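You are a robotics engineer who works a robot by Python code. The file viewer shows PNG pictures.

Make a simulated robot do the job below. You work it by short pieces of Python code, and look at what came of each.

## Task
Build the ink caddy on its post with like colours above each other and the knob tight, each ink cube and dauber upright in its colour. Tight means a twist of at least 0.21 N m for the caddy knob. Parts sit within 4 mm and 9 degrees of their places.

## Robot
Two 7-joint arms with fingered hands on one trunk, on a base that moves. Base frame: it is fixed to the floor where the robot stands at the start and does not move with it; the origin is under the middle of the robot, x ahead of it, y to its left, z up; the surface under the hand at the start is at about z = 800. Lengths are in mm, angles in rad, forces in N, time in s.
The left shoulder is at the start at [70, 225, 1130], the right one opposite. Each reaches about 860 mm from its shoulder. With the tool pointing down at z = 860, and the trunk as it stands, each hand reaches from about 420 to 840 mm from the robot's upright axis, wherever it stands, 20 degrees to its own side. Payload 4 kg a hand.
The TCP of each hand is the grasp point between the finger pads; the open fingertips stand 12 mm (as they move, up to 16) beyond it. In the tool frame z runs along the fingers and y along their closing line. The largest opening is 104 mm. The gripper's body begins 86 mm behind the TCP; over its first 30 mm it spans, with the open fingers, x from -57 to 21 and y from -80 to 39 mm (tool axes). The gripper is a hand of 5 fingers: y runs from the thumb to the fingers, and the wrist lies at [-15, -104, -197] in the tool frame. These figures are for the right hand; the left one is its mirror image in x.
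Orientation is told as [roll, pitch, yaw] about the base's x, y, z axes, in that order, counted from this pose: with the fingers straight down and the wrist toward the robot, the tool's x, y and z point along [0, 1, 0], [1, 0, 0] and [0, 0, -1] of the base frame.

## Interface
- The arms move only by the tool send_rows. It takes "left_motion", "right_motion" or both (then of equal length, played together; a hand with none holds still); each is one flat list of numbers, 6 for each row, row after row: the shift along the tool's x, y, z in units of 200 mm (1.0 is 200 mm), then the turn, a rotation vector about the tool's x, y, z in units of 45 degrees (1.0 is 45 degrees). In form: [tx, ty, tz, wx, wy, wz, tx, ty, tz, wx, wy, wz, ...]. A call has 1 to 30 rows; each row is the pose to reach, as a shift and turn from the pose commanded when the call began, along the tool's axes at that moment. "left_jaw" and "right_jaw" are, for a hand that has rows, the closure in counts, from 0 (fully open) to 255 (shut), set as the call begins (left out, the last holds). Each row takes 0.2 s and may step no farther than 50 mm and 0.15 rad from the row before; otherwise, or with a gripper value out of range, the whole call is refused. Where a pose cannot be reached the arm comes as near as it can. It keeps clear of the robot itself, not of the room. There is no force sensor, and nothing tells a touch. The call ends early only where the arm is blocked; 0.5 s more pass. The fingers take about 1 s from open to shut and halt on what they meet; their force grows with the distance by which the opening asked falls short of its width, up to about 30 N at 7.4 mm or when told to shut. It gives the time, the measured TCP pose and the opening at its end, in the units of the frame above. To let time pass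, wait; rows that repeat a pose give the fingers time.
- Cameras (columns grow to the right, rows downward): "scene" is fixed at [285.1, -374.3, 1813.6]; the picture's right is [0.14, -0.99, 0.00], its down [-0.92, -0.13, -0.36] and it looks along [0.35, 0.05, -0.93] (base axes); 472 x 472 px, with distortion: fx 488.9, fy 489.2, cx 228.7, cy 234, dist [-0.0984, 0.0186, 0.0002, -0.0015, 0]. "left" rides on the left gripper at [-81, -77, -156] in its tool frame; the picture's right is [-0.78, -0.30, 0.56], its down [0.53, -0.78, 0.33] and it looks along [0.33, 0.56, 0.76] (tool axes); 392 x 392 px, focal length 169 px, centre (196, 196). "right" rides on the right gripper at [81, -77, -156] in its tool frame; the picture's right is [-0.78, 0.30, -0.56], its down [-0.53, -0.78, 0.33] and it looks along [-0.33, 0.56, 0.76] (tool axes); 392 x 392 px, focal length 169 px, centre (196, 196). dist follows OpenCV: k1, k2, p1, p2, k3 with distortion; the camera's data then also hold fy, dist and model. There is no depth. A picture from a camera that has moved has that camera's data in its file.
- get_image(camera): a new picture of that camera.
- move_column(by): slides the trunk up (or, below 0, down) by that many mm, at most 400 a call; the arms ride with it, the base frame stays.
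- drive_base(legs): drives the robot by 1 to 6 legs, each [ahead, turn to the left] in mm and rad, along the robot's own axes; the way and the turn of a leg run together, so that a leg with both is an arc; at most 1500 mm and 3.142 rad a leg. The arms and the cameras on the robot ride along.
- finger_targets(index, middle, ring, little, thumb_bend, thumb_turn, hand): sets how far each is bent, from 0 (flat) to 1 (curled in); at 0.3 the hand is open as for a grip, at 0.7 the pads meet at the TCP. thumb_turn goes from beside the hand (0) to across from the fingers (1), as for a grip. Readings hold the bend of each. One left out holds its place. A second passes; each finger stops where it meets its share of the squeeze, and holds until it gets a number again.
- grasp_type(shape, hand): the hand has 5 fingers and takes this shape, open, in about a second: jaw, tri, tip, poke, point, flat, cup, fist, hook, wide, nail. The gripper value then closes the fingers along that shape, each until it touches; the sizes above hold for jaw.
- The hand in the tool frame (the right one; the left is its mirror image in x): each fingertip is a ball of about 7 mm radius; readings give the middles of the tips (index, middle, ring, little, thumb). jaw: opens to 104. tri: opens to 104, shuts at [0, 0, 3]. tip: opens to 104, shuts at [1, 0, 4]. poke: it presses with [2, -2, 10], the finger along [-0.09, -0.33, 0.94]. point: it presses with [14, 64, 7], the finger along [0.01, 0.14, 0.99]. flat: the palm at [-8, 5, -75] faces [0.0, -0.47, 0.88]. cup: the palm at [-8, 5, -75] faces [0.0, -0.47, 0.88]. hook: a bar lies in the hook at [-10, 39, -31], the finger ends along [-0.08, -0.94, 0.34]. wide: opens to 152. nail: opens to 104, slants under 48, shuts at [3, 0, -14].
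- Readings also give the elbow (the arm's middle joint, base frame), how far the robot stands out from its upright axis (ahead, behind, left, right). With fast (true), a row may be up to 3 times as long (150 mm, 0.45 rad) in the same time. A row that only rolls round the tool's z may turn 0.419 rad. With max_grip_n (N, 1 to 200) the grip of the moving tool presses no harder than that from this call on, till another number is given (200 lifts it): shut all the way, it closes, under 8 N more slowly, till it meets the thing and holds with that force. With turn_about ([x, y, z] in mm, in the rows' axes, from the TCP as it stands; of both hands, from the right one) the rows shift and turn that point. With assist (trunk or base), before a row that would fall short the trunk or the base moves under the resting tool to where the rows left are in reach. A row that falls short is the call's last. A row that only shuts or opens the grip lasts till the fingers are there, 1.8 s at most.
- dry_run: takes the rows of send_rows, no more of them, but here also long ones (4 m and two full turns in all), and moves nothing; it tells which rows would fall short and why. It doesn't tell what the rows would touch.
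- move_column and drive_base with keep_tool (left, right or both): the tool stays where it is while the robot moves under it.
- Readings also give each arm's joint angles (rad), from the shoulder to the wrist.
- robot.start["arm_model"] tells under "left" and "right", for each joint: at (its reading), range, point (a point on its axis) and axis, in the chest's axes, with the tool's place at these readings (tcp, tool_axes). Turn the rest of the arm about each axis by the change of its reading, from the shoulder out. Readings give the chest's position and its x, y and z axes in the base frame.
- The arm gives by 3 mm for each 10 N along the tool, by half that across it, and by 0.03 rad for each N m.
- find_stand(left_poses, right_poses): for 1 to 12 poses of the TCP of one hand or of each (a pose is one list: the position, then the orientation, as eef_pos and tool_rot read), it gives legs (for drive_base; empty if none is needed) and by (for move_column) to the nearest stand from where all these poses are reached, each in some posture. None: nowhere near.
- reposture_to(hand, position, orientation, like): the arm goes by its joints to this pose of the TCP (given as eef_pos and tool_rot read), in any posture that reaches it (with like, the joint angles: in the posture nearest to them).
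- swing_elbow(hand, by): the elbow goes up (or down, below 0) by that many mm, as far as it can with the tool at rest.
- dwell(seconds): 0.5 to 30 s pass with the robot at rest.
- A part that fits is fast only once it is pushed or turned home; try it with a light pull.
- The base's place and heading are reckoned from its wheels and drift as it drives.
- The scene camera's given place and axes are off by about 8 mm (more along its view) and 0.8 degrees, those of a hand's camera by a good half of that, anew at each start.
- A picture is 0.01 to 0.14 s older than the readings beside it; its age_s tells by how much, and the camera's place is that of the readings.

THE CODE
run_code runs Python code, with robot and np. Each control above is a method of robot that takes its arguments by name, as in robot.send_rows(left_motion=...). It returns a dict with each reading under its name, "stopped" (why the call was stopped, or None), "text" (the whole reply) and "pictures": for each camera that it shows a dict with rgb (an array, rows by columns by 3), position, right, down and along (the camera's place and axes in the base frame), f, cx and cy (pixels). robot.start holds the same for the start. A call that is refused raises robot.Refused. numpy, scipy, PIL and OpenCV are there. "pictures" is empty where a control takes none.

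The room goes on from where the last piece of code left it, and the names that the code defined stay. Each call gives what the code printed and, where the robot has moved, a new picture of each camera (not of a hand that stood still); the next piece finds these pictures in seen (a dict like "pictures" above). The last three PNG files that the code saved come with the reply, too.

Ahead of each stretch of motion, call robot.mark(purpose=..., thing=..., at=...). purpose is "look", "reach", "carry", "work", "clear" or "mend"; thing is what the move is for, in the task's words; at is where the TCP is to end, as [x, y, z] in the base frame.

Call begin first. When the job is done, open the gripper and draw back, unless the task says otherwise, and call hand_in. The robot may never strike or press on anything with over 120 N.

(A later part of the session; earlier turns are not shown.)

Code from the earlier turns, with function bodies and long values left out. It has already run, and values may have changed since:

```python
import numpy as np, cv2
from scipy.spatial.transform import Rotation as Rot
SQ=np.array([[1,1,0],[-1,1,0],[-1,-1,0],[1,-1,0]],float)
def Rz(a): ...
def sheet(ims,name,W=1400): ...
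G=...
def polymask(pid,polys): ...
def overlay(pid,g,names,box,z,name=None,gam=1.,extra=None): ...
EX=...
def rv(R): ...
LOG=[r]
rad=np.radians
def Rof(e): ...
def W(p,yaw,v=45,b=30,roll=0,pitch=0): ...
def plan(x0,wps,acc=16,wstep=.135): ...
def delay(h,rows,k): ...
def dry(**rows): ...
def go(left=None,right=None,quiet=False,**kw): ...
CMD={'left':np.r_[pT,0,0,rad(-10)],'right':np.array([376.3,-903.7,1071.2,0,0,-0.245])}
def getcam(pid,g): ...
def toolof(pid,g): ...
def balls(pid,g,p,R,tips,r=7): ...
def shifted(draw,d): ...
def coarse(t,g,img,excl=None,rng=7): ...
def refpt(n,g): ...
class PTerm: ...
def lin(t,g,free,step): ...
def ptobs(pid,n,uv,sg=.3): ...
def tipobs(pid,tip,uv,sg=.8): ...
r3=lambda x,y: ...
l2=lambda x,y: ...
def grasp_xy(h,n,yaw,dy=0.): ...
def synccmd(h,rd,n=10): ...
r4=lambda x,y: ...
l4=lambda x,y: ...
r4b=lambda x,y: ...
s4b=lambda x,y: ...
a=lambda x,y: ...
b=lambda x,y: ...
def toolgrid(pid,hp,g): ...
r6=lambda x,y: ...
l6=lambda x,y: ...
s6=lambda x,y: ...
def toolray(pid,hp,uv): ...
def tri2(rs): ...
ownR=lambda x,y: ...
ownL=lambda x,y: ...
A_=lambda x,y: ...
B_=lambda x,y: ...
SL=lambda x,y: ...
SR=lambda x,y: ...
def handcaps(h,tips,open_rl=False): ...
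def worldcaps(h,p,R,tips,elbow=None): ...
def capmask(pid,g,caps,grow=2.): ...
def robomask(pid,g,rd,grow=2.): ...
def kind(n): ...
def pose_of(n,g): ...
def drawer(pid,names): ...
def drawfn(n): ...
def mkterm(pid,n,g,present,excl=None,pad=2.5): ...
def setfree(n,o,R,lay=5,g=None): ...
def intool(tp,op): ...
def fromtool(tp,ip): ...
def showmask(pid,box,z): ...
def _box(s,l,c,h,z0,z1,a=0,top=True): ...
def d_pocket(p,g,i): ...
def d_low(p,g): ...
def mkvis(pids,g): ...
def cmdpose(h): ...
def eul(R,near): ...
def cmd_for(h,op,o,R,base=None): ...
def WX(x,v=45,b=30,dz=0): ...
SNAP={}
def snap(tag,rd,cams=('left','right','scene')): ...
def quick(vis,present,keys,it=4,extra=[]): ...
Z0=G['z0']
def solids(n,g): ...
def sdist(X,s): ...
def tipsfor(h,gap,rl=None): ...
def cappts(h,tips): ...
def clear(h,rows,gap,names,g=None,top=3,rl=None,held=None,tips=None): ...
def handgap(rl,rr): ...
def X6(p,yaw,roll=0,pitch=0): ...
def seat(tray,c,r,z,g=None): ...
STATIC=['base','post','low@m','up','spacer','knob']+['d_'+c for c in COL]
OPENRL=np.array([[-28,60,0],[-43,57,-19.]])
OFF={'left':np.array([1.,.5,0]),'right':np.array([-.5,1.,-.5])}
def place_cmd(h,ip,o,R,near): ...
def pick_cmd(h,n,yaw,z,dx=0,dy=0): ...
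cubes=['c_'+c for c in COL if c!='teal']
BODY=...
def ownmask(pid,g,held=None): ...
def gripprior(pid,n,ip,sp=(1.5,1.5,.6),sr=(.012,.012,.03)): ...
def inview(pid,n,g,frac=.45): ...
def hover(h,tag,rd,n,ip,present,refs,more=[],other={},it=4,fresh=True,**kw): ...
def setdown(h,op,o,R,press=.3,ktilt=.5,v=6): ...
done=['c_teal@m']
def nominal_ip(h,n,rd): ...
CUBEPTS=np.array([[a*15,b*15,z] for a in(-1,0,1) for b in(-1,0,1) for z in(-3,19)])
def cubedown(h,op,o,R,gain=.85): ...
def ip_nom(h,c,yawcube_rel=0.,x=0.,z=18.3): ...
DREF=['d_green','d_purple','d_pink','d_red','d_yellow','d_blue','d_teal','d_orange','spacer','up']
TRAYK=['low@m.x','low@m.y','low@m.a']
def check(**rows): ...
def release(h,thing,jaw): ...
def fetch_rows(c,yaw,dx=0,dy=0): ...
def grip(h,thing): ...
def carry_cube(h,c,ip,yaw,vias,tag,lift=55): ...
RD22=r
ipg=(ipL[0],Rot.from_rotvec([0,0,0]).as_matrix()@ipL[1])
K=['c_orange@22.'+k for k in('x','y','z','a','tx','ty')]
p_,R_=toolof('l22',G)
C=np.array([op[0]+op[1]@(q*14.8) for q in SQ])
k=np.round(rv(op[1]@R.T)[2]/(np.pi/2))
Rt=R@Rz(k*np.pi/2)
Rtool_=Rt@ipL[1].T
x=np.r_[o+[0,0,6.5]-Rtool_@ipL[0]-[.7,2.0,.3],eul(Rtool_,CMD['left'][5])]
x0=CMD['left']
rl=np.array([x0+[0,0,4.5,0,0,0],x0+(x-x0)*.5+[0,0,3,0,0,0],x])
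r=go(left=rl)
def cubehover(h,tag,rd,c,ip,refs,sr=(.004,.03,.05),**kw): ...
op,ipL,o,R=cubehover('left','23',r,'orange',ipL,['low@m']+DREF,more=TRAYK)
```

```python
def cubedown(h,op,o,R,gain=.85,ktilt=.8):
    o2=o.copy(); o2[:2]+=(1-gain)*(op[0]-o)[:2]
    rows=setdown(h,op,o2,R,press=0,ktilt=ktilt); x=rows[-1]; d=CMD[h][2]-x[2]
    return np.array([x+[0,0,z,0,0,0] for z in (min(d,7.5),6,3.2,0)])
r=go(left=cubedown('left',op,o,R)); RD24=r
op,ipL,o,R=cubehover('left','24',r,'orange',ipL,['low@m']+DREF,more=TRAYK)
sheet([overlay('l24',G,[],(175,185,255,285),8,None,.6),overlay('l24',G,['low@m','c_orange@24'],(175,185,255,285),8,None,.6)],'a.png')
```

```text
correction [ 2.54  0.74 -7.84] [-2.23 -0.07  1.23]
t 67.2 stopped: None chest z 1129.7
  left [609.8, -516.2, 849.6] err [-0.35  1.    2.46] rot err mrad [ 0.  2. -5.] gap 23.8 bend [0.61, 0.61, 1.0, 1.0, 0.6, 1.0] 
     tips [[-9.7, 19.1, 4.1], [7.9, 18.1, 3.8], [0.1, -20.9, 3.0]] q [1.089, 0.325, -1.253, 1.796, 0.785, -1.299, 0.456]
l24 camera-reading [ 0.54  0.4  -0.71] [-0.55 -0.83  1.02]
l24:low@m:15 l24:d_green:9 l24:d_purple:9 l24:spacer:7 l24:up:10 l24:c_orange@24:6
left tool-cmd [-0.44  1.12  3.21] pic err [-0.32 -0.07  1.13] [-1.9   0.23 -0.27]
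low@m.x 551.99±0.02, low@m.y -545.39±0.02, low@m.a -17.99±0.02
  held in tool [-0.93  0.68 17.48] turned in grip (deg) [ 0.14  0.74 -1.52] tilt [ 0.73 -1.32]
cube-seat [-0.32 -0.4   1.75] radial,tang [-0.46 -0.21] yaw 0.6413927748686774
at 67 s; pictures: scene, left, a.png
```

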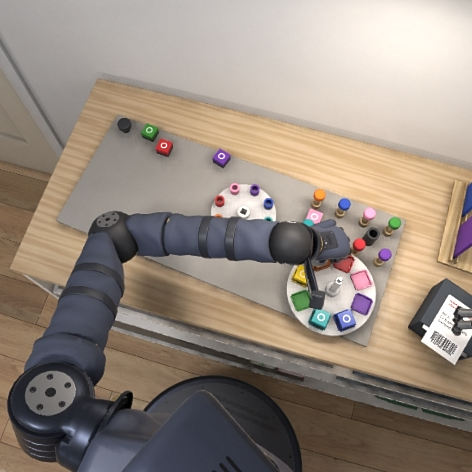

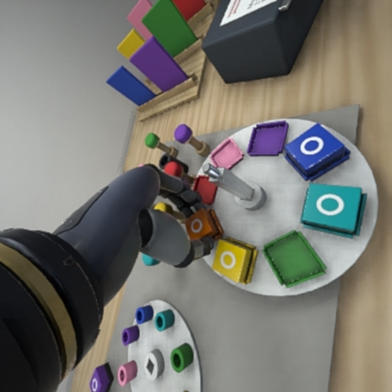

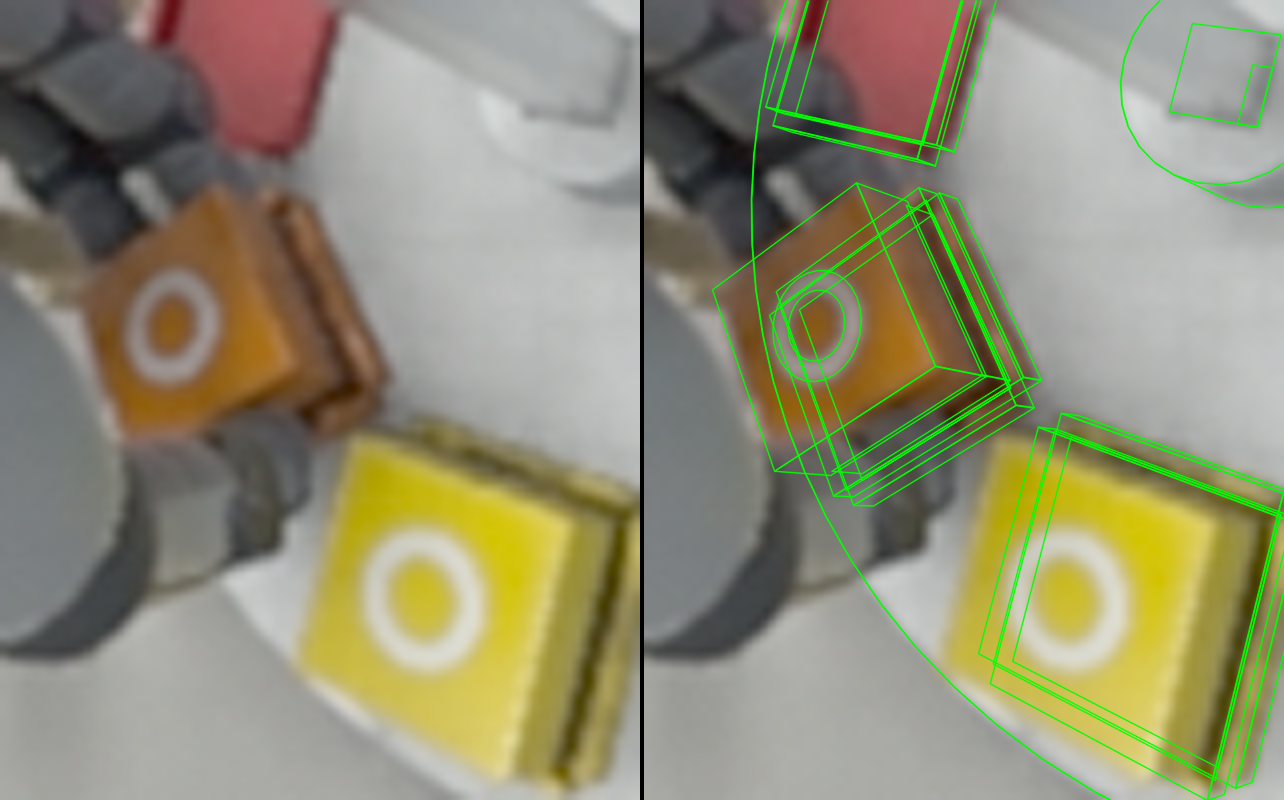

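```python
setfree('c_orange@m',o,R,lay=2); done.append('c_orange@m'); cubes.remove('c_red')
OFF['left']=np.array([-.8,-.7,0]); xl=pick_cmd('left','c_red',np.degrees(G['c_red.a']),19.8,dx=-.5); x=CMD['left']
rl=plan(x,[W(x[:3]+[0,0,75],np.degrees(x[5]),v=25,b=30,roll=3),W((690,-330,Z0+110),-40,b=90),WX(xl,dz=55,b=28),WX(xl,v=16)])
print(len(rl),clear('left',rl[1:],37,STATIC+cubes+done+['c_red'],top=5)); check(left=rl)
x=CMD['left'].copy()
release('left','orange ink cube',167)
robot.mark(purpose='reach',thing='red ink cube',at=list(map(float,xl[:3])))
r=go(left=rl); RD25=r
hover('left','25',r,None,None,STATIC+cubes+done+['c_red'],['c_red','c_green','c_purple','up'],more=[])
ipL=intool(toolof('l25',G),pose_of('c_red',G)); print('cube in tool',ipL[0])
snap('25s',r,['scene','right'])
sheet([overlay('s25s',G,[],(280,240,390,345),6,None,1.5),overlay('s25s',G,done,(280,240,390,345),6,None,1.5),overlay('r25s',G,[],(140,75,230,170),7,None,.8),overlay('r25s',G,done,(140,75,230,170),7,None,.8)],'a.png')
```

```text
17 c_red/t3:1.8 c_green/m2:13.3 d_yellow/m3:14.6 c_orange@m/i3:16.0 c_yellow@m/t3:18.3
opened 34.9
t 72.2 stopped: None chest z 1132.4
  left [839.0, -137.3, 827.2] err [-0.78  0.84 -0.04] rot err mrad [ 3.  3. -2.] gap 35.1 bend [0.56, 0.56, 0.95, 0.96, 0.57, 1.0] 
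     tips [[-9.2, 26.2, 4.2], [8.5, 25.6, 3.7], [-0.1, -25.3, 3.0]] q [0.925, 0.955, -0.932, 1.464, 0.922, -1.031, 0.485]
l25 camera-reading [1.26 0.58 0.39] [-0.3  -1.02  1.4 ]
l25:c_red:6 l25:c_purple:8
left tool-cmd [-0.42  1.63 -0.32] pic err [-0.25  0.52 -0.46] [-1.95 -0.22  0.63]
cube in tool [-3.38 -0.63 19.48]
r25s camera-reading [-0.57  0.79 -2.55] [0.65 0.21 0.07]
at 72 s; pictures: scene, left, a.png
```

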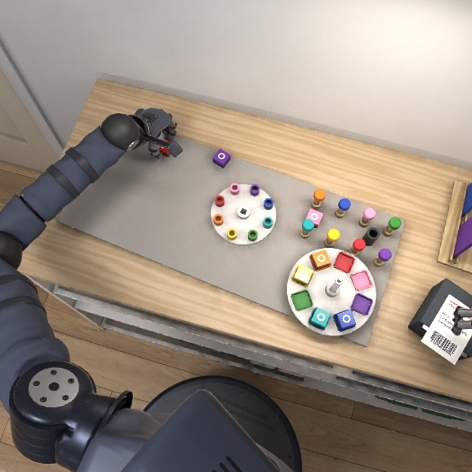

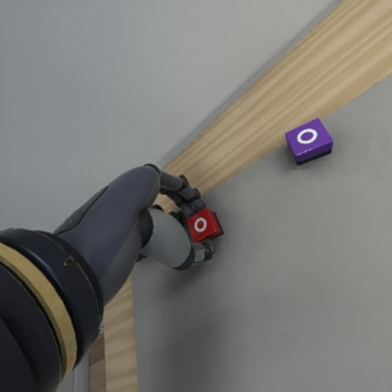

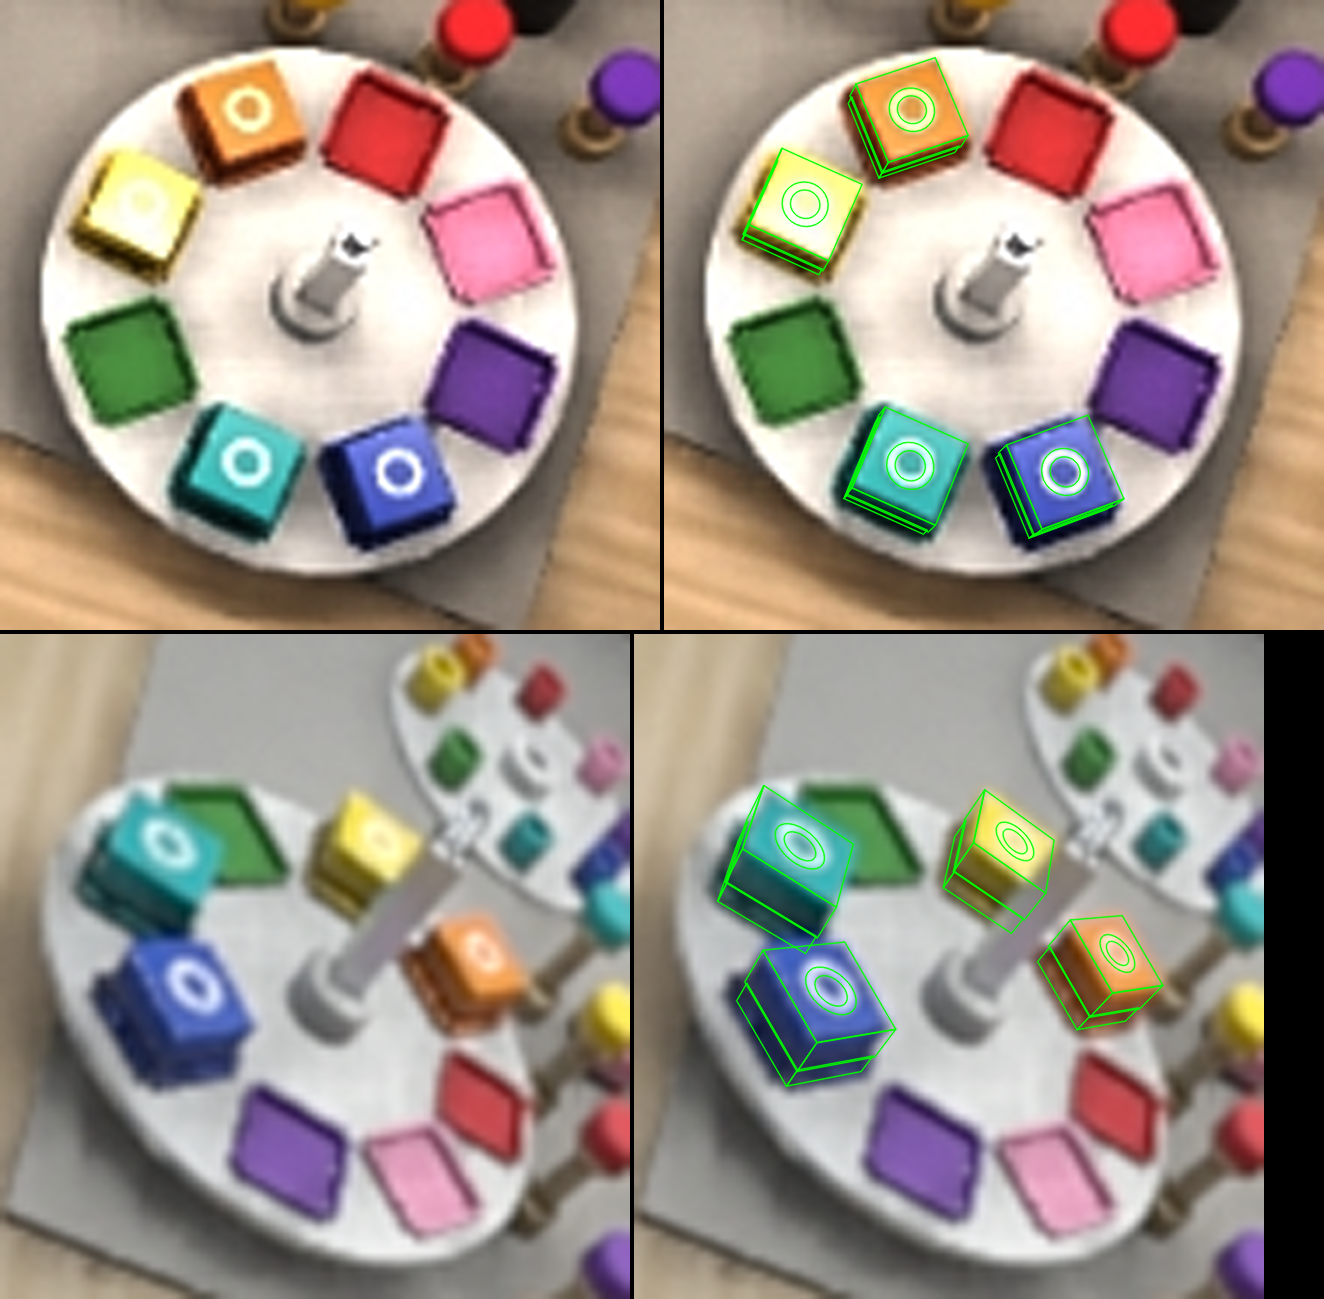

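```python
ipL=(np.array([ipL[0][0]+.3,0,19.3]),ipL[1]); OFF['left']=np.array([.8,1.8,.3])
rl=carry_cube('left','red',ipL,-108,[W((665,-400,Z0+125),-75,b=80)],'26')
xs_=place_cmd('left',ipL,*seat('low@m','red',66.1,5.4),-108); xs_[:3]+=OFF['left']; print(clear('left',xs_,37,STATIC+cubes+done,top=4))
c_=clear('left',rl[2:],25,[n for n in STATIC if n!='low@m']+cubes+done,held=CUBEPTS,top=1); assert float(c_.split(':')[1])>4,c_
robot.mark(purpose='carry',thing='red ink cube',at=list(map(float,rl[-1][:3])))
grip('left','red')
r=go(left=rl); RD26=r
op,ipL,o,R=cubehover('left','26',r,'red',ipL,['low@m']+DREF,more=TRAYK,sr=(.004,.006,.05))
sheet([overlay('l26',G,[],(175,185,255,285),8,None,.6),overlay('l26',G,['low@m','c_red@26'],(175,185,255,285),8,None,.6)],'a.png')
```

```text
18 low@m/held:4.9 d_red/held:9.2 c_orange@m/t3:13.1 d_yellow/t2:16.8 base/held:16.8 (158, 15, 'm1', 'm1')
c_orange@m/t3:4.8 low@m/i3:6.2 d_red/r1:12.0 d_yellow/t2:13.1
closed 24.6 [[-8.3, 18.6, 4.6], [9.1, 20.1, 3.5], [-0.1, -21.0, 2.7]]
t 77.1 stopped: None chest z 1128.6
  left [616.8, -567.3, 858.7] err [-0.15  1.29 -0.6 ] rot err mrad [-3. -4. -4.] gap 23.5 bend [0.6, 0.61, 1.0, 1.0, 0.6, 1.0] 
     tips [[-8.5, 19.5, 3.4], [9.1, 20.1, 3.5], [-0.6, -20.7, 2.6]] q [1.152, 0.152, -1.154, 1.304, 1.456, -1.244, -0.656]
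l26 camera-reading [-0.5   1.69 -1.27] [-0.54  0.34 -0.6 ]
l26:low@m:17 l26:d_yellow:8 l26:d_blue:9 l26:d_teal:7 l26:d_orange:8 l26:c_red@26:5
left tool-cmd [ 0.22  2.44 -1.07] pic err [0.59 0.27 0.18] [ 0.28  2.48 -1.42]
low@m.x 551.76±0.03, low@m.y -545.24±0.03, low@m.a -18.47±0.02
  held in tool [-3.37  0.77 18.8 ] turned in grip (deg) [-0.14  0.3   1.01] tilt [-0.38  0.15]
cube-seat [-0.82  0.34  8.35] radial,tang [-0.89  0.06] yaw -0.8508268440962894
at 77 s; pictures: scene, left, a.png
```

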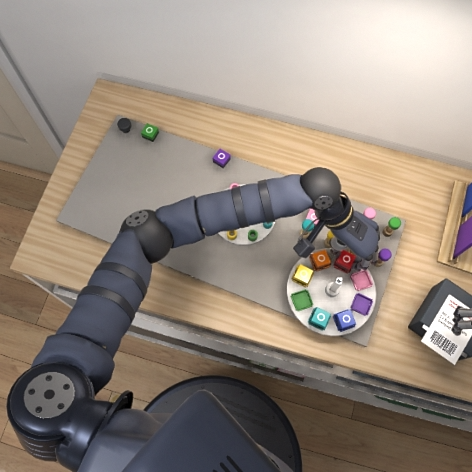

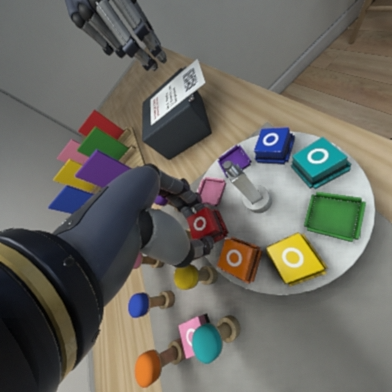

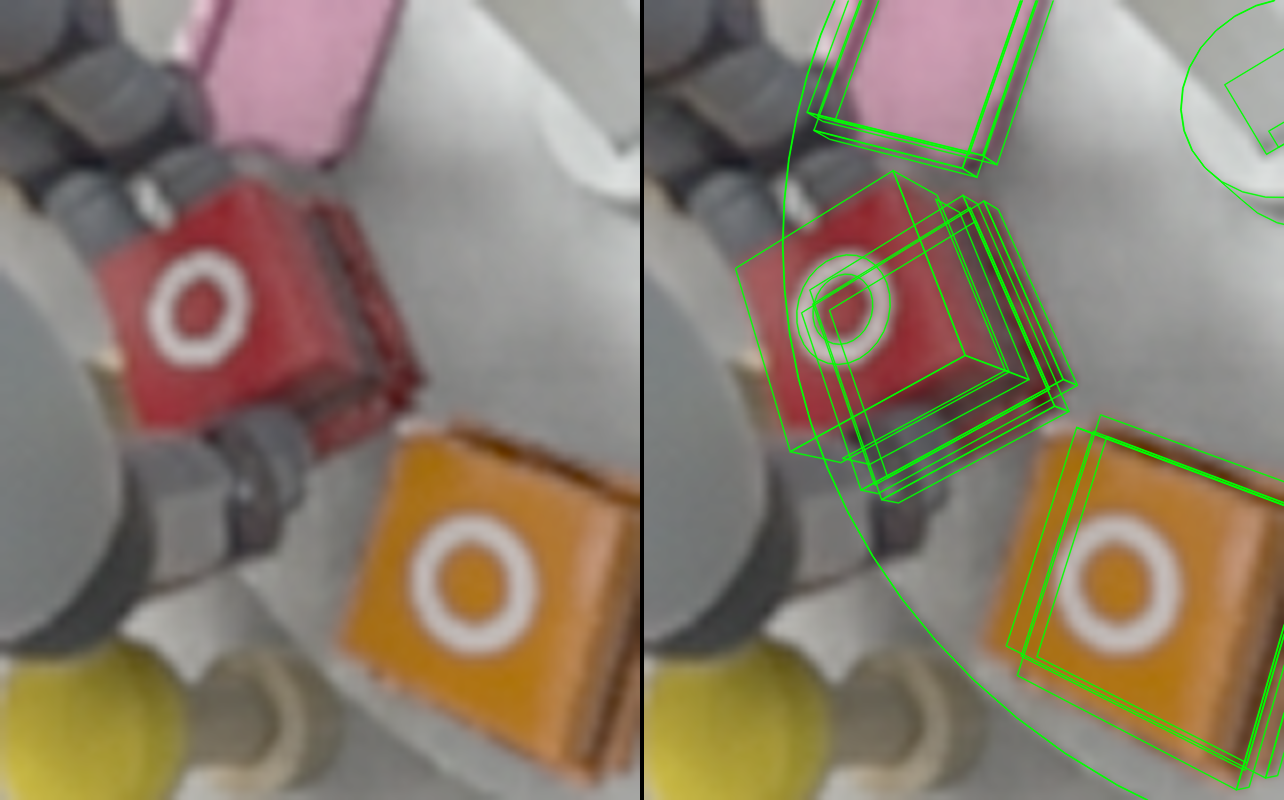

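```python
r=go(left=cubedown('left',op,o+[0,0,.4],R,gain=.9,ktilt=.3)); RD27=r
op,ipL,o,R=cubehover('left','27',r,'red',ipL,['low@m']+DREF,more=TRAYK,sr=(.004,.05,.05))
```

```text
correction [ 0.77 -0.29 -7.96] [0.01 0.12 0.85]
t 78.3 stopped: None chest z 1128.6
  left [618.8, -568.0, 849.0] err [ 1.08  0.88 -2.35] rot err mrad [ 5. -3. -3.] gap 23.2 bend [0.6, 0.61, 1.0, 1.0, 0.6, 1.0] 
     tips [[-8.5, 19.5, 3.4], [9.1, 20.1, 3.5], [-0.6, -20.7, 2.6]] q [1.14, 0.154, -1.161, 1.309, 1.433, -1.225, -0.641]
l27 camera-reading [-0.43  1.16  1.6 ] [-1.03  0.1   3.65]
l27:low@m:18 l27:d_yellow:8 l27:d_blue:9 l27:d_teal:7 l27:d_orange:9 l27:c_red@27:5
left tool-cmd [ 0.16  1.83 -0.65] pic err [-0.62  0.38  0.92] [ 0.8   3.46 -1.84]
low@m.x 551.73±0.03, low@m.y -545.26±0.02, low@m.a -18.44±0.02
  held in tool [-3.37  0.66 18.51] turned in grip (deg) [-0.09  0.34  0.53] tilt [-0.52 -0.59]
cube-seat [ 0.07 -0.52  1.09] radial,tang [ 0.23 -0.47] yaw -0.40168447871373303
at 78 s; pictures: scene, left
```

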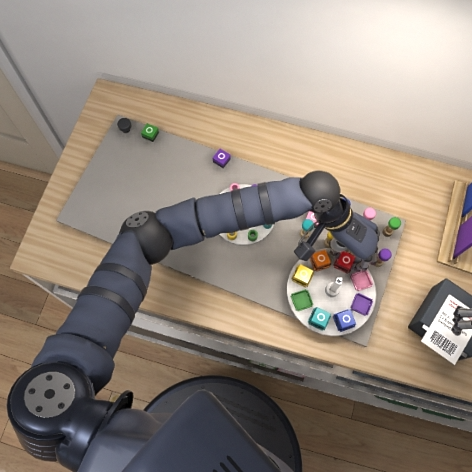

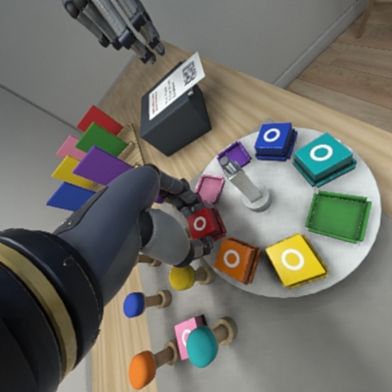

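```python
setfree('c_red@m',o,R,lay=2); done.append('c_red@m'); cubes.remove('c_purple')
OFF['left']=np.array([-.5,0,0]); xl=pick_cmd('left','c_purple',np.degrees(G['c_purple.a']),19.8,dx=.8); x=CMD['left']
rl=plan(x,[WX(x,dz=70,v=25,b=30),W((720,-410,Z0+115),-65,b=80),WX(xl,dz=55,b=28),WX(xl,v=16)])
print(len(rl),clear('left',rl[1:],37,STATIC+cubes+done+['c_purple'],top=5)); check(left=rl)
release('left','red ink cube',163)
robot.mark(purpose='reach',thing='purple ink cube',at=list(map(float,xl[:3])))
r=go(left=rl); RD28=r
hover('left','28',r,None,None,STATIC+cubes+done+['c_purple'],['c_purple','up','d_orange','d_teal','c_pink'],more=[])
ipL=intool(toolof('l28',G),pose_of('c_purple',G)); print('cube in tool',ipL[0])
ipL=(np.array([ipL[0][0],.5,19.2]),ipL[1]); OFF['left']=np.array([.8,1.5,-.3])
rl=carry_cube('left','purple',ipL,-18,[W((665,-470,Z0+125),-25,b=70),W((585,-620,Z0+115),-20,b=40)],'29')
xs_=place_cmd('left',ipL,*seat('low@m','purple',66.1,5.4),-18); xs_[:3]+=OFF['left']; print(clear('left',xs_,37,STATIC+cubes+done,top=4))
```

```text
17 c_purple/t3:2.0 d_red/m3:14.6 d_yellow/t3:20.4 c_red@m/t3:20.4 c_orange@m/t3:23.6
opened 36.9
t 83.7 stopped: None chest z 1131.0
  left [829.0, -274.5, 827.2] err [-1.12  1.16 -0.04] rot err mrad [1. 2. 4.] gap 36.9 bend [0.56, 0.56, 0.95, 0.96, 0.56, 1.0] 
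     tips [[-7.8, 26.0, 3.7], [9.3, 26.0, 4.2], [-0.8, -26.8, 2.9]] q [1.021, 0.724, -1.028, 1.438, 0.901, -1.063, 0.415]
l28 camera-reading [ 0.64  2.17 -1.76] [ 1.13 -1.66  0.06]
l28:c_purple:5
left tool-cmd [ 0.12  2.09 -1.38] pic err [ 0.99 -0.11 -0.41] [ 0.24 -0.19  0.  ]
cube in tool [-1.89 -0.39 18.42]
17 low@m/held:5.4 c_blue@m/t3:8.2 post/l1:8.9 base/held:17.4 d_teal/held:40.0 (84, 16, 'cam', 'palm')
c_blue@m/t3:0.3 low@m/m3:5.0 post/l1:6.8 base/m3:16.7
at 84 s; pictures: scene, left
```

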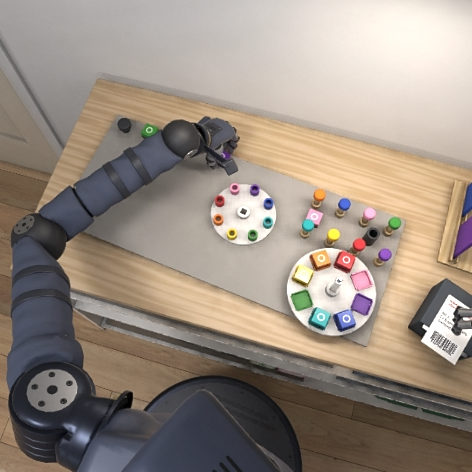

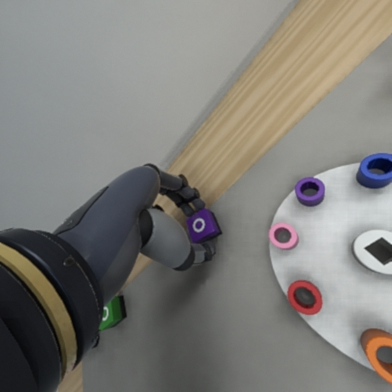

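```python
x=CMD['left'].copy(); x[:3]+=Rof(x[3:])@[-3.,0,-.6]
r=go(left=x[None],quiet=True)
ipL=(np.array([1.,.5,18.9]),ipL[1])
rl=carry_cube('left','purple',ipL,-18,[W((665,-470,Z0+125),-25,b=70),W((585,-622,Z0+115),-20,b=40)],'29')
robot.mark(purpose='carry',thing='purple ink cube',at=list(map(float,rl[-1][:3])))
grip('left','purple')
r=go(left=rl); RD29=r
op,ipL,o,R=cubehover('left','29',r,'purple',ipL,['low@m']+DREF,more=TRAYK,sr=(.004,.006,.05))
tp=toolof('l29',G); xa=np.r_[tp[0]+o-op[0],eul(tp[1],0)]; print(clear('left',xa,37,STATIC+cubes+done,top=4))
sheet([overlay('l29',G,[],(130,165,255,305),5,None,.6),overlay('l29',G,['low@m','c_purple@29'],(130,165,255,305),5,None,.6)],'a.png')
```

```text
17 low@m/held:5.0 c_blue@m/t3:10.0 post/l1:11.6 base/held:17.1 d_teal/held:40.2 (82, 16, 'cam', 'palm')
closed 25.4 [[-9.2, 20.0, 3.4], [9.9, 19.6, 3.7], [-0.6, -19.9, 3.3]]
t 89.6 stopped: None chest z 1130.6
  left [529.4, -611.2, 859.1] err [ 0.15 -0.9  -0.4 ] rot err mrad [-2.  2. -2.] gap 25.1 bend [0.6, 0.6, 1.0, 1.0, 0.61, 1.0] 
     tips [[-8.9, 20.5, 2.6], [9.9, 19.6, 3.7], [1.0, -19.3, 2.6]] q [1.326, -0.105, -1.587, 1.646, 0.688, -1.655, 1.637]
l29 camera-reading [-0.1   1.06 -0.85] [-1.69 -1.76  0.39]
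l29:low@m:14 l29:d_green:8 l29:d_purple:8 l29:d_pink:8 l29:c_purple@29:7
left tool-cmd [-1.23 -1.93  0.38] pic err [-1.27 -1.62  1.23] [-0.14  0.82  3.41]
low@m.x 551.46±0.06, low@m.y -546.24±0.06, low@m.a -18.20±0.04
  held in tool [ 0.02  1.62 19.25] turned in grip (deg) [ 0.32 -2.95  0.16] tilt [-2.85  1.35]
cube-seat [-1.31 -3.68  9.53] radial,tang [ 3.91 -0.09] yaw -0.333037512415558
c_blue@m/t3:1.8 low@m/i3:5.7 post/l1:9.3 base/m3:16.8
at 90 s; pictures: scene, left, a.png
```

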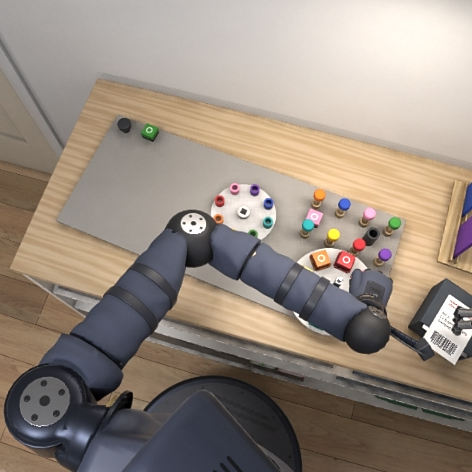

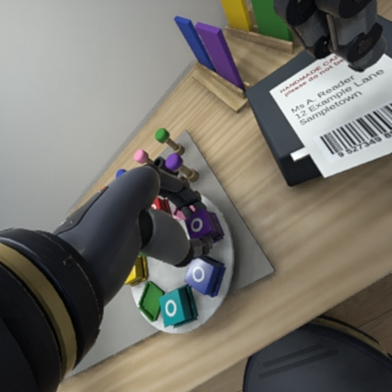

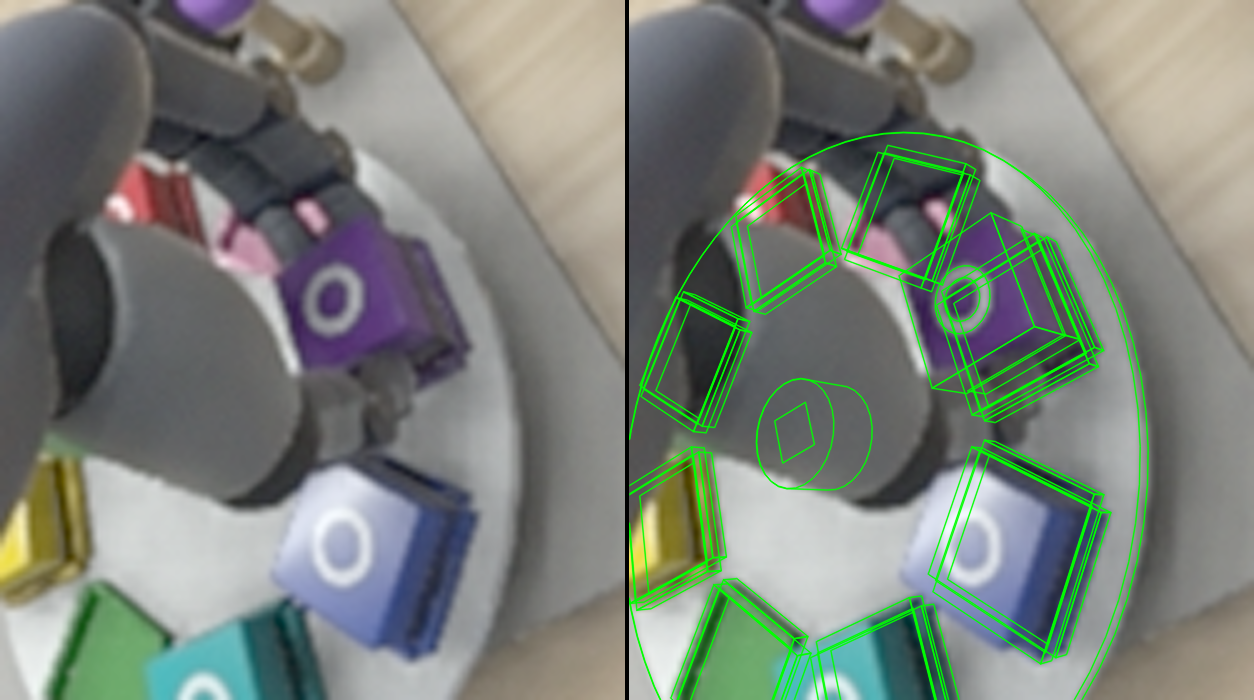

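```python
def second(tag,n,h,refs_own,refs_other,ip=None,sr=(.004,.03,.05),it=7,more=TRAYK,rd=None):
    o='left' if h=='right' else 'right'; rd=rd or SNAP[tag]['rd']; pid=h[0]+tag; oid=o[0]+tag+'s'
    snap(tag+'s',rd,[o]); p_,R_=toolof(pid,G); C=worldcaps(h,p_,R_,rd[h+'_fingertips'],rd[h+'_elbow'])
    cam=getcam(oid,G); dn=np.linalg.norm(pose_of(n,G)[0]+[0,0,10]-cam.p)
    front=[c for c in C if np.linalg.norm((c[0]+c[1])/2-cam.p)<dn+3 or c[3][-1]!='3']
    Co=worldcaps(o,*toolof(oid,G),rd[o+'_fingertips'])
    EX[oid]=capmask(oid,G,front,0.)|polymask(oid,[BODY if o=='right' else BODY*[-1,1]+[392,0]])|capmask(oid,G,[c for c in Co if c[3][0] in 'imt'],1.)
    K=[n+'.'+k for k in('x','y','z','a','tx','ty')]; ex=[gripprior(pid,n,ip,sp=(2,2,.4),sr=sr)] if ip is not None else []
    quick({pid:[m for m in refs_own if inview(pid,m,G,.3)]+[n],oid:[m for m in refs_other if inview(oid,m,G,.3)]+[n]},STATIC+cubes+done+[n],K+SNAP[tag]['ks']+SNAP[tag+'s']['ks']+more,it=it,extra=ex)
    op=pose_of(n,G); ip2=intool(toolof(pid,G),op); print('in tool',ip2[0],'tilt',np.degrees([G[n+'.tx'],G[n+'.ty']])); return op,ip2,oid
op,ipL,oid=second('29','c_purple@29','left',['low@m','d_green','d_purple','c_blue@m','c_teal@m'],['low@m','d_purple','d_red','c_red@m','d_green','spacer'],ipL)
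o,R=seat('low@m','purple',66.1,5.4); print('cube-seat',op[0]-o,((op[0]-o)@R)[:2],'yaw',(np.degrees(rv(op[1]@R.T)[2])+45)%90-45)
sheet([showmask(oid,(140,90,260,190),6),overlay(oid,G,['low@m','c_purple@29'],(140,90,260,190),6,None,.6)],'a.png',1500)
```

```text
r29s camera-reading [-0.56  0.87 -2.62] [1.16 0.12 0.11]
l29:low@m:14 l29:d_green:9 l29:d_purple:9 l29:c_blue@m:12 l29:c_teal@m:8 l29:c_purple@29:6 r29s:low@m:15 r29s:d_purple:8 r29s:d_red:21 r29s:spacer:8 r29s:c_purple@29:12
in tool [-0.41  1.61 19.32] tilt [-4.06  1.99]
cube-seat [-1.71 -4.26  9.75] [ 4.58 -0.31] yaw -1.0779973382473713
at 90 s; pictures: a.png
```

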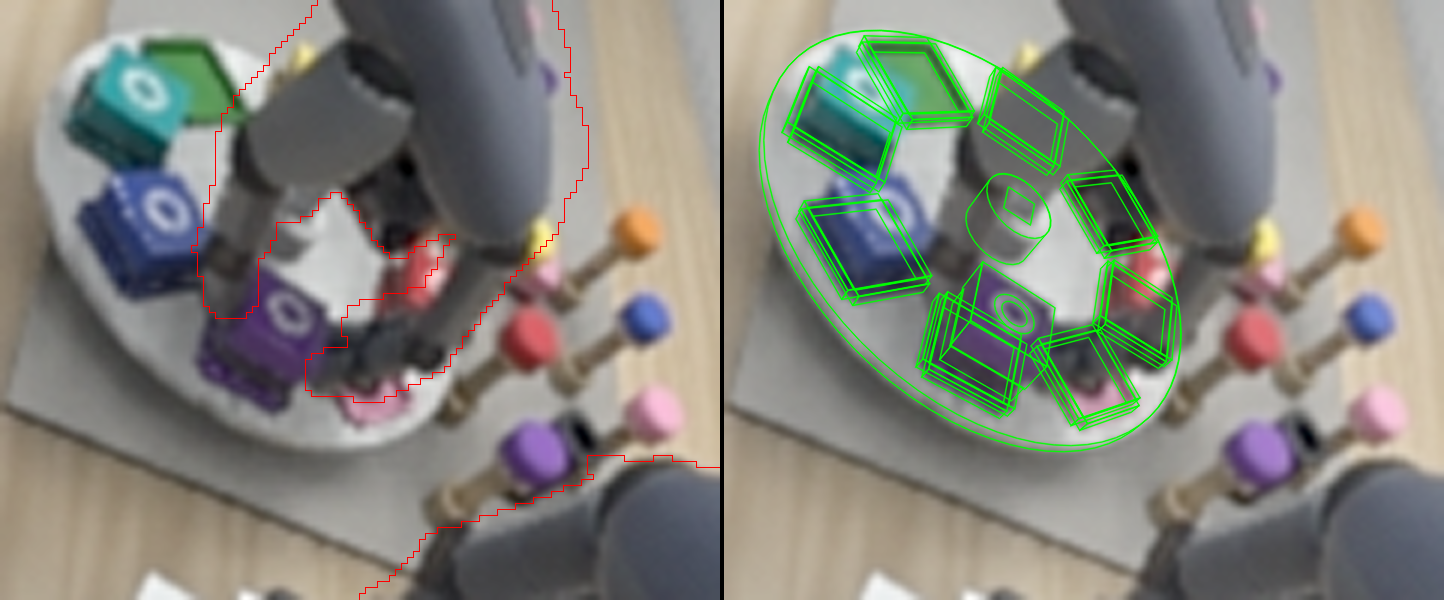

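```python
rows=setdown('left',op,o+[0,0,7],R,press=0,ktilt=.85); x=rows[-1].copy(); x[:2]-=.12*(o-op[0])[:2]
r=go(left=np.array([CMD['left']+(x-CMD['left'])*.6,x])); RD30=r
op,ipL,o,R=cubehover('left','30',r,'purple',ipL,['low@m','c_blue@m','c_teal@m']+DREF,more=TRAYK,sr=(.004,.01,.05))
assert np.abs((op[0]-o)[:2]).max()<2.2
r=go(left=cubedown('left',op,o+[0,0,.4],R,gain=.85,ktilt=.3)[1:]); RD31=r
op,ipL,o,R=cubehover('left','31',r,'purple',ipL,['low@m','c_blue@m','c_teal@m']+DREF,more=TRAYK,sr=(.004,.05,.05))
tp=toolof('l31',G); print(clear('left',np.r_[tp[0],eul(tp[1],0)],36,STATIC+cubes+done,top=4))
```

```text
correction [ 1.12  3.12 -2.61] [ 3.81 -0.53  1.02]
t 90.4 stopped: None chest z 1130.6
  left [530.6, -608.2, 855.6] err [ 0.43 -0.51 -1.29] rot err mrad [-2.  3. -2.] gap 25.1 bend [0.6, 0.6, 1.0, 1.0, 0.61, 1.0] 
     tips [[-8.9, 20.5, 2.6], [9.9, 19.6, 3.7], [-0.5, -20.7, 3.0]] q [1.337, -0.143, -1.604, 1.606, 0.696, -1.707, 1.625]
l30 camera-reading [2.04 1.17 0.44] [ 0.74 -0.62  2.63]
l30:low@m:16 l30:c_blue@m:11 l30:c_teal@m:17 l30:d_green:8 l30:d_purple:9 l30:d_pink:11 l30:spacer:10 l30:c_purple@30:7
left tool-cmd [-0.02 -1.79  0.75] pic err [-1.49 -1.78  1.85] [-1.54  4.59  6.57]
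low@m.x 551.30±0.05, low@m.y -547.13±0.06, low@m.a -18.15±0.05
  held in tool [-0.87  1.58 19.3 ] turned in grip (deg) [ 0.04 -0.16 -1.24] tilt [-0.7   0.45]
cube-seat [1.08 0.35 7.23] radial,tang [-0.67  0.92] yaw 1.541553289932807
  correction [-0.91 -0.32 -6.83] [ 0.24 -0.07 -1.55]
t 91.4 stopped: None chest z 1130.6
  left [528.6, -607.6, 850.9] err [-0.66  0.41  0.84] rot err mrad [ 0. -0. -4.] gap 24.8 bend [0.6, 0.6, 1.0, 1.0, 0.61, 1.0] 
     tips [[-8.9, 20.5, 2.6], [9.9, 19.6, 3.7], [-0.5, -20.7, 3.0]] q [1.33, -0.138, -1.62, 1.614, 0.682, -1.688, 1.611]
l31 camera-reading [ 1.08 -1.4   0.82] [-0.01 -1.28  1.23]
l31:low@m:17 l31:c_blue@m:16 l31:c_teal@m:12 l31:d_green:11 l31:d_purple:8 l31:d_pink:9 l31:spacer:8 l31:c_purple@31:6
left tool-cmd [-0.93 -1.97  1.51] pic err [-0.78 -1.65  0.29] [-5.46  4.07  8.75]
low@m.x 550.49±0.05, low@m.y -547.91±0.06, low@m.a -17.97±0.05
  held in tool [-1.43  1.65 18.94] turned in grip (deg) [-0.2  -0.78  0.04] tilt [-1.49  0.16]
cube-seat [-0.12  0.09  1.49] radial,tang [-0.05 -0.14] yaw -0.2814732243725473
c_blue@m/t3:3.2 low@m/i3:6.1 post/l1:14.3 base/m3:19.0
at 91 s; pictures: scene, left
```

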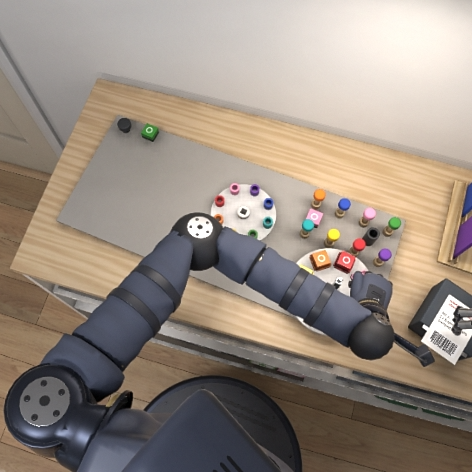

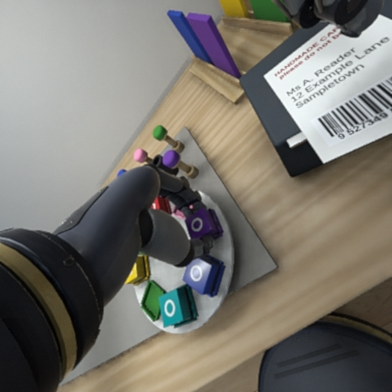

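```python
G['low@m.x'],G['low@m.y'],G['low@m.a']=551.8,-545.5,rad(-18.2)
setfree('c_purple@m',*seat('low@m','purple',66.1,5.4),lay=2); done.append('c_purple@m'); cubes.remove('c_green'); cubes.remove('c_pink')
OFF['left']=np.array([-.5,1.3,-.5]); xl=pick_cmd('left','c_green',np.degrees(G['c_green.a']),19.8,dx=.5); x=CMD['left']
rl=plan(x,[WX(x,dz=125,v=35,b=45),W((720,-330,Z0+135),-18,b=120),WX(xl,dz=55,b=28),WX(xl,v=16)])
print(len(rl),clear('left',rl[1:],37,STATIC+done+['c_green'],top=5)); print(dry(left=rl)[:200])
OFF['right']=np.array([0,0,-.3]); xr=pick_cmd('right','c_pink',90+np.degrees(G['c_pink.a']),19.8,dx=-.8); x=CMD['right']
rr=delay('right',plan(x,[W((690,-550,Z0+135),72,b=70),WX(xr,dz=75,b=25),WX(xr,v=16)]),8)
print(len(rr),clear('right',rr,38,STATIC+done+['c_pink'],top=6,rl=OPENRL),handgap(rl,rr)); print(dry(right=rr)[:300])
for yaw in (116.8,-63.2):
    xs_=X6(seat('low@m','pink',66.1,5.4+19.3)[0],yaw); print(yaw,clear('right',xs_,37,STATIC+done,top=6,rl=OPENRL))
for yaw in (66,76,86,-14,31,121):
    print('spacer',yaw,clear('right',X6([G['spacer.x'],G['spacer.y'],Z0+41],yaw),37,[n for n in STATIC if n!='spacer']+done,top=4))
```

```text
22 c_green/t3:1.5 c_purple@m/i3:18.7 post/l1:18.9 c_blue@m/t3:19.8 low@m/i3:34.2
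every row is in reach
left fingertips at the last pose, as now bent (base frame): [[892.0, -114.0, 825.0], [897.0, -97.0, 824.0], [878.0, -75.0, 893.0], [881.0, -63.0, 899.0], [856.0, -94.0, 825.0]]
23 c_pink/t3:2.9 d_yellow/t1:12.0 d_orange/m3:15.6 d_teal/i3:17.7 d_blue/t1:18.6 up/r3:38.7 (78, 0, 'cam', 'palm')
every row is in reach
right fingertips at the last pose, as now bent (base frame): [[710.0, -469.0, 823.0], [726.0, -474.0, 823.0], [733.0, -509.0, 882.0], [743.0, -513.0, 889.0], [704.0, -521.0, 824.0]]
116.8 post/m1:4.8 low@m/i3:6.5 c_red@m/m3:10.9 c_purple@m/i3:11.6 c_orange@m/l3:12.7 base/i3:16.5
-63.2 post/t1:4.9 low@m/i3:6.6 d_purple/i2:9.7 base/t3:16.5 c_red@m/t3:18.3 c_purple@m/t3:18.4
spacer 66 d_pink/m2:1.5 d_purple/t2:11.3 d_red/i2:18.1 d_blue/m1:19.5
spacer 76 d_pink/m2:7.8 d_red/i2:11.9 d_green/t2:14.2 d_purple/t2:17.4
spacer 86 d_red/i2:5.7 d_green/t2:8.2 d_pink/r1:10.0 d_purple/t2:23.5
spacer -14 d_pink/i2:-8.7 d_red/t2:-0.2 d_green/m2:4.3 d_purple/t2:14.0
spacer 31 d_pink/m2:-12.8 d_purple/t2:-3.8 d_green/r1:16.4 d_red/t3:26.5
spacer 121 d_red/i2:-11.4 d_green/t2:-7.6 d_pink/r2:16.6 d_yellow/m1:22.0
at 91 s; pictures: scene
```

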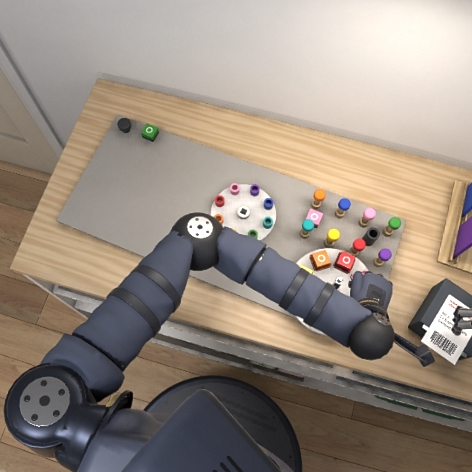

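```python
release('left','purple ink cube',164)
robot.mark(purpose='reach',thing='pink ink cube (left hand to the green cube)',at=list(map(float,xr[:3])))
r=robot.finger_targets(ring=0.25,little=0.25,hand='right'); LOG.append(r); print(r['right_bend'],r['right_fingertips'],r['right_finger_gap'])
x=CMD['right']; rr=delay('right',plan(x,[W((690,-550,Z0+135),72,b=70),WX(xr,dz=95,b=25),WX(xr,dz=55,v=20)]),9)
check(left=rl,right=rr)
r=go(left=rl,right=rr); RD32=r; print(r['right_fingertips'])
hover('left','32',r,None,None,STATIC+done+['c_green'],['c_green','knob'],more=[])
ipL=intool(toolof('l32',G),pose_of('c_green',G)); print('green in tool',ipL[0])
hover('right','32r',r,None,None,STATIC+done+['c_pink'],['c_pink','low@m']+DREF,more=[])
tp=toolof('r32r',G); print('pink in tool',intool(tp,pose_of('c_pink',G))[0])
```

```text
opened 37.2
[0.56, 0.56, 0.85, 0.87, 0.55, 1.0] [[8.3, 25.2, 4.0], [-9.2, 25.0, 4.1], [-26.3, -4.2, -38.4], [-38.5, -5.6, -48.0], [0.3, -25.5, 2.7]] 37.2
t 98.9 stopped: None chest z 1130.1
  left [875.6, -98.9, 828.7] err [0.9  0.71 0.96] rot err mrad [ 1. -1. -3.] gap 36.1 bend [0.55, 0.55, 0.95, 0.96, 0.56, 1.0] 
     tips [[-9.3, 26.0, 3.8], [8.0, 26.1, 4.2], [-0.2, -26.3, 3.3]] q [1.339, 0.998, -1.532, 1.229, 1.342, -0.75, 0.264]
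  right [711.0, -498.2, 881.5] err [ 0.17 -2.73 -1.04] rot err mrad [-1.  4.  1.] gap 37.3 bend [0.56, 0.56, 0.37, 0.52, 0.55, 1.0] 
     tips [[8.3, 25.2, 4.0], [-8.9, 25.8, 4.2], [0.3, -25.5, 2.7]] q [1.164, 0.262, -0.965, 1.161, 1.468, -1.381, -0.826]
[[8.3, 25.2, 4.0], [-8.9, 25.8, 4.2], [-28.4, 51.0, -1.5], [-39.2, 35.1, -16.9], [0.3, -25.5, 2.7]]
l32 camera-reading [-0.16  0.92 -0.39] [ 1.   -0.02 -1.42]
l32:c_green:5
left tool-cmd [1.29 1.47 0.08] pic err [ 0.49  0.31 -0.68] [-0.16 -0.5  -0.19]
green in tool [-0.72 -2.49 20.38]
r32r camera-reading [-1.26  0.36 -2.31] [ 0.76  0.18 -0.68]
r32r:c_pink:7 r32r:low@m:18 r32r:d_pink:8 r32r:d_red:7 r32r:d_yellow:7 r32r:d_blue:8 r32r:d_teal:7 r32r:spacer:6 r32r:up:8
right tool-cmd [-0.65 -2.39 -1.4 ] pic err [-0.18  0.19  0.79] [-0.68  1.54 -0.25]
pink in tool [-0.31  2.02 73.69]
at 99 s; pictures: scene, right, left
```

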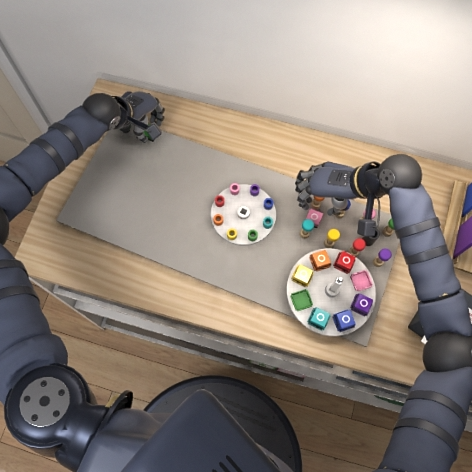

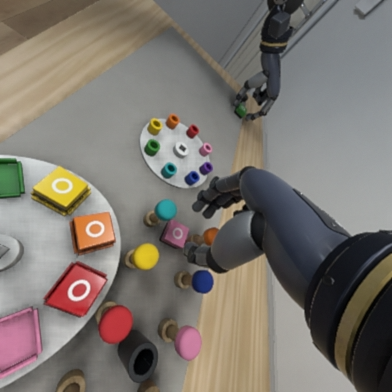

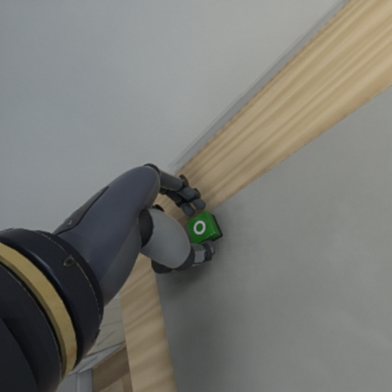

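```python
x=CMD['right'].copy(); x[:3]+=Rof(x[3:])@[0,2.0,0]; x[2]-=54
act=x.copy(); act[:3]+=tp[0]-CMD['right'][:3]
print(clear('right',np.array([act+[0,0,50,0,0,0],act]),0,STATIC+done+['c_pink'],top=6,tips=RD32['right_fingertips']))
c_=clear('right',np.array([act+[0,0,50,0,0,0],act]),0,STATIC+done,top=1,tips=RD32['right_fingertips']); assert float(c_.split(':')[1])>2
rr=plan(CMD['right'],[WX(x,dz=40,v=14,b=8),WX(x,v=14)],acc=10)
r=go(left=CMD['left'][None],right=rr,left_jaw=255); RD33=r; print(r['right_fingertips'])
hover('right','33',r,None,None,STATIC+done+['c_pink'],['c_pink','low@m']+DREF,more=[])
tp=toolof('r33',G); ipR=intool(tp,pose_of('c_pink',G)); print('pink in tool',ipR[0])
sheet([overlay('r33',G,[],(130,150,280,330),6,None,.7)],'a.png')
```

```text
c_pink/t3:2.2 d_orange/l2:9.3 d_yellow/t1:11.8 d_teal/i3:17.2 d_blue/t1:18.4 up/i2:42.5
t 100.6 stopped: None chest z 1130.0
  left [875.9, -98.8, 828.5] err [1.2  0.81 0.76] rot err mrad [ 1. -3. -3.] gap 21.7 bend [0.61, 0.61, 1.0, 1.0, 0.6, 1.0] 
     tips [[-9.4, 17.9, 5.6], [8.0, 18.0, 4.6], [1.2, -21.9, 2.5]] q [1.339, 0.997, -1.532, 1.227, 1.34, -0.749, 0.265]
  right [711.7, -493.6, 827.3] err [ 0.32 -0.06 -1.24] rot err mrad [-1.  4.  1.] gap 37.3 bend [0.56, 0.56, 0.26, 0.44, 0.55, 1.0] 
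     tips [[8.3, 25.2, 4.0], [-8.9, 25.8, 4.2], [-0.6, -26.2, 3.5]] q [1.087, 0.241, -0.983, 1.108, 1.433, -1.309, -0.895]
[[8.3, 25.2, 4.0], [-8.9, 25.8, 4.2], [-27.3, 65.6, -1.5], [-42.1, 46.5, -15.8], [-0.6, -26.2, 3.5]]
r33 camera-reading [-1.53 -0.02 -0.88] [ 2.54  0.87 -1.26]
r33:c_pink:7 r33:low@m:20 r33:d_pink:9 r33:d_red:9 r33:d_yellow:9 r33:d_blue:11 r33:d_teal:7 r33:up:9
right tool-cmd [-0.56 -0.45 -1.74] pic err [-0.14 -0.31 -0.05] [-0.52 -1.05 -1.17]
pink in tool [-0.69 -2.16 19.37]
at 101 s; pictures: scene, right, left, a.png
```

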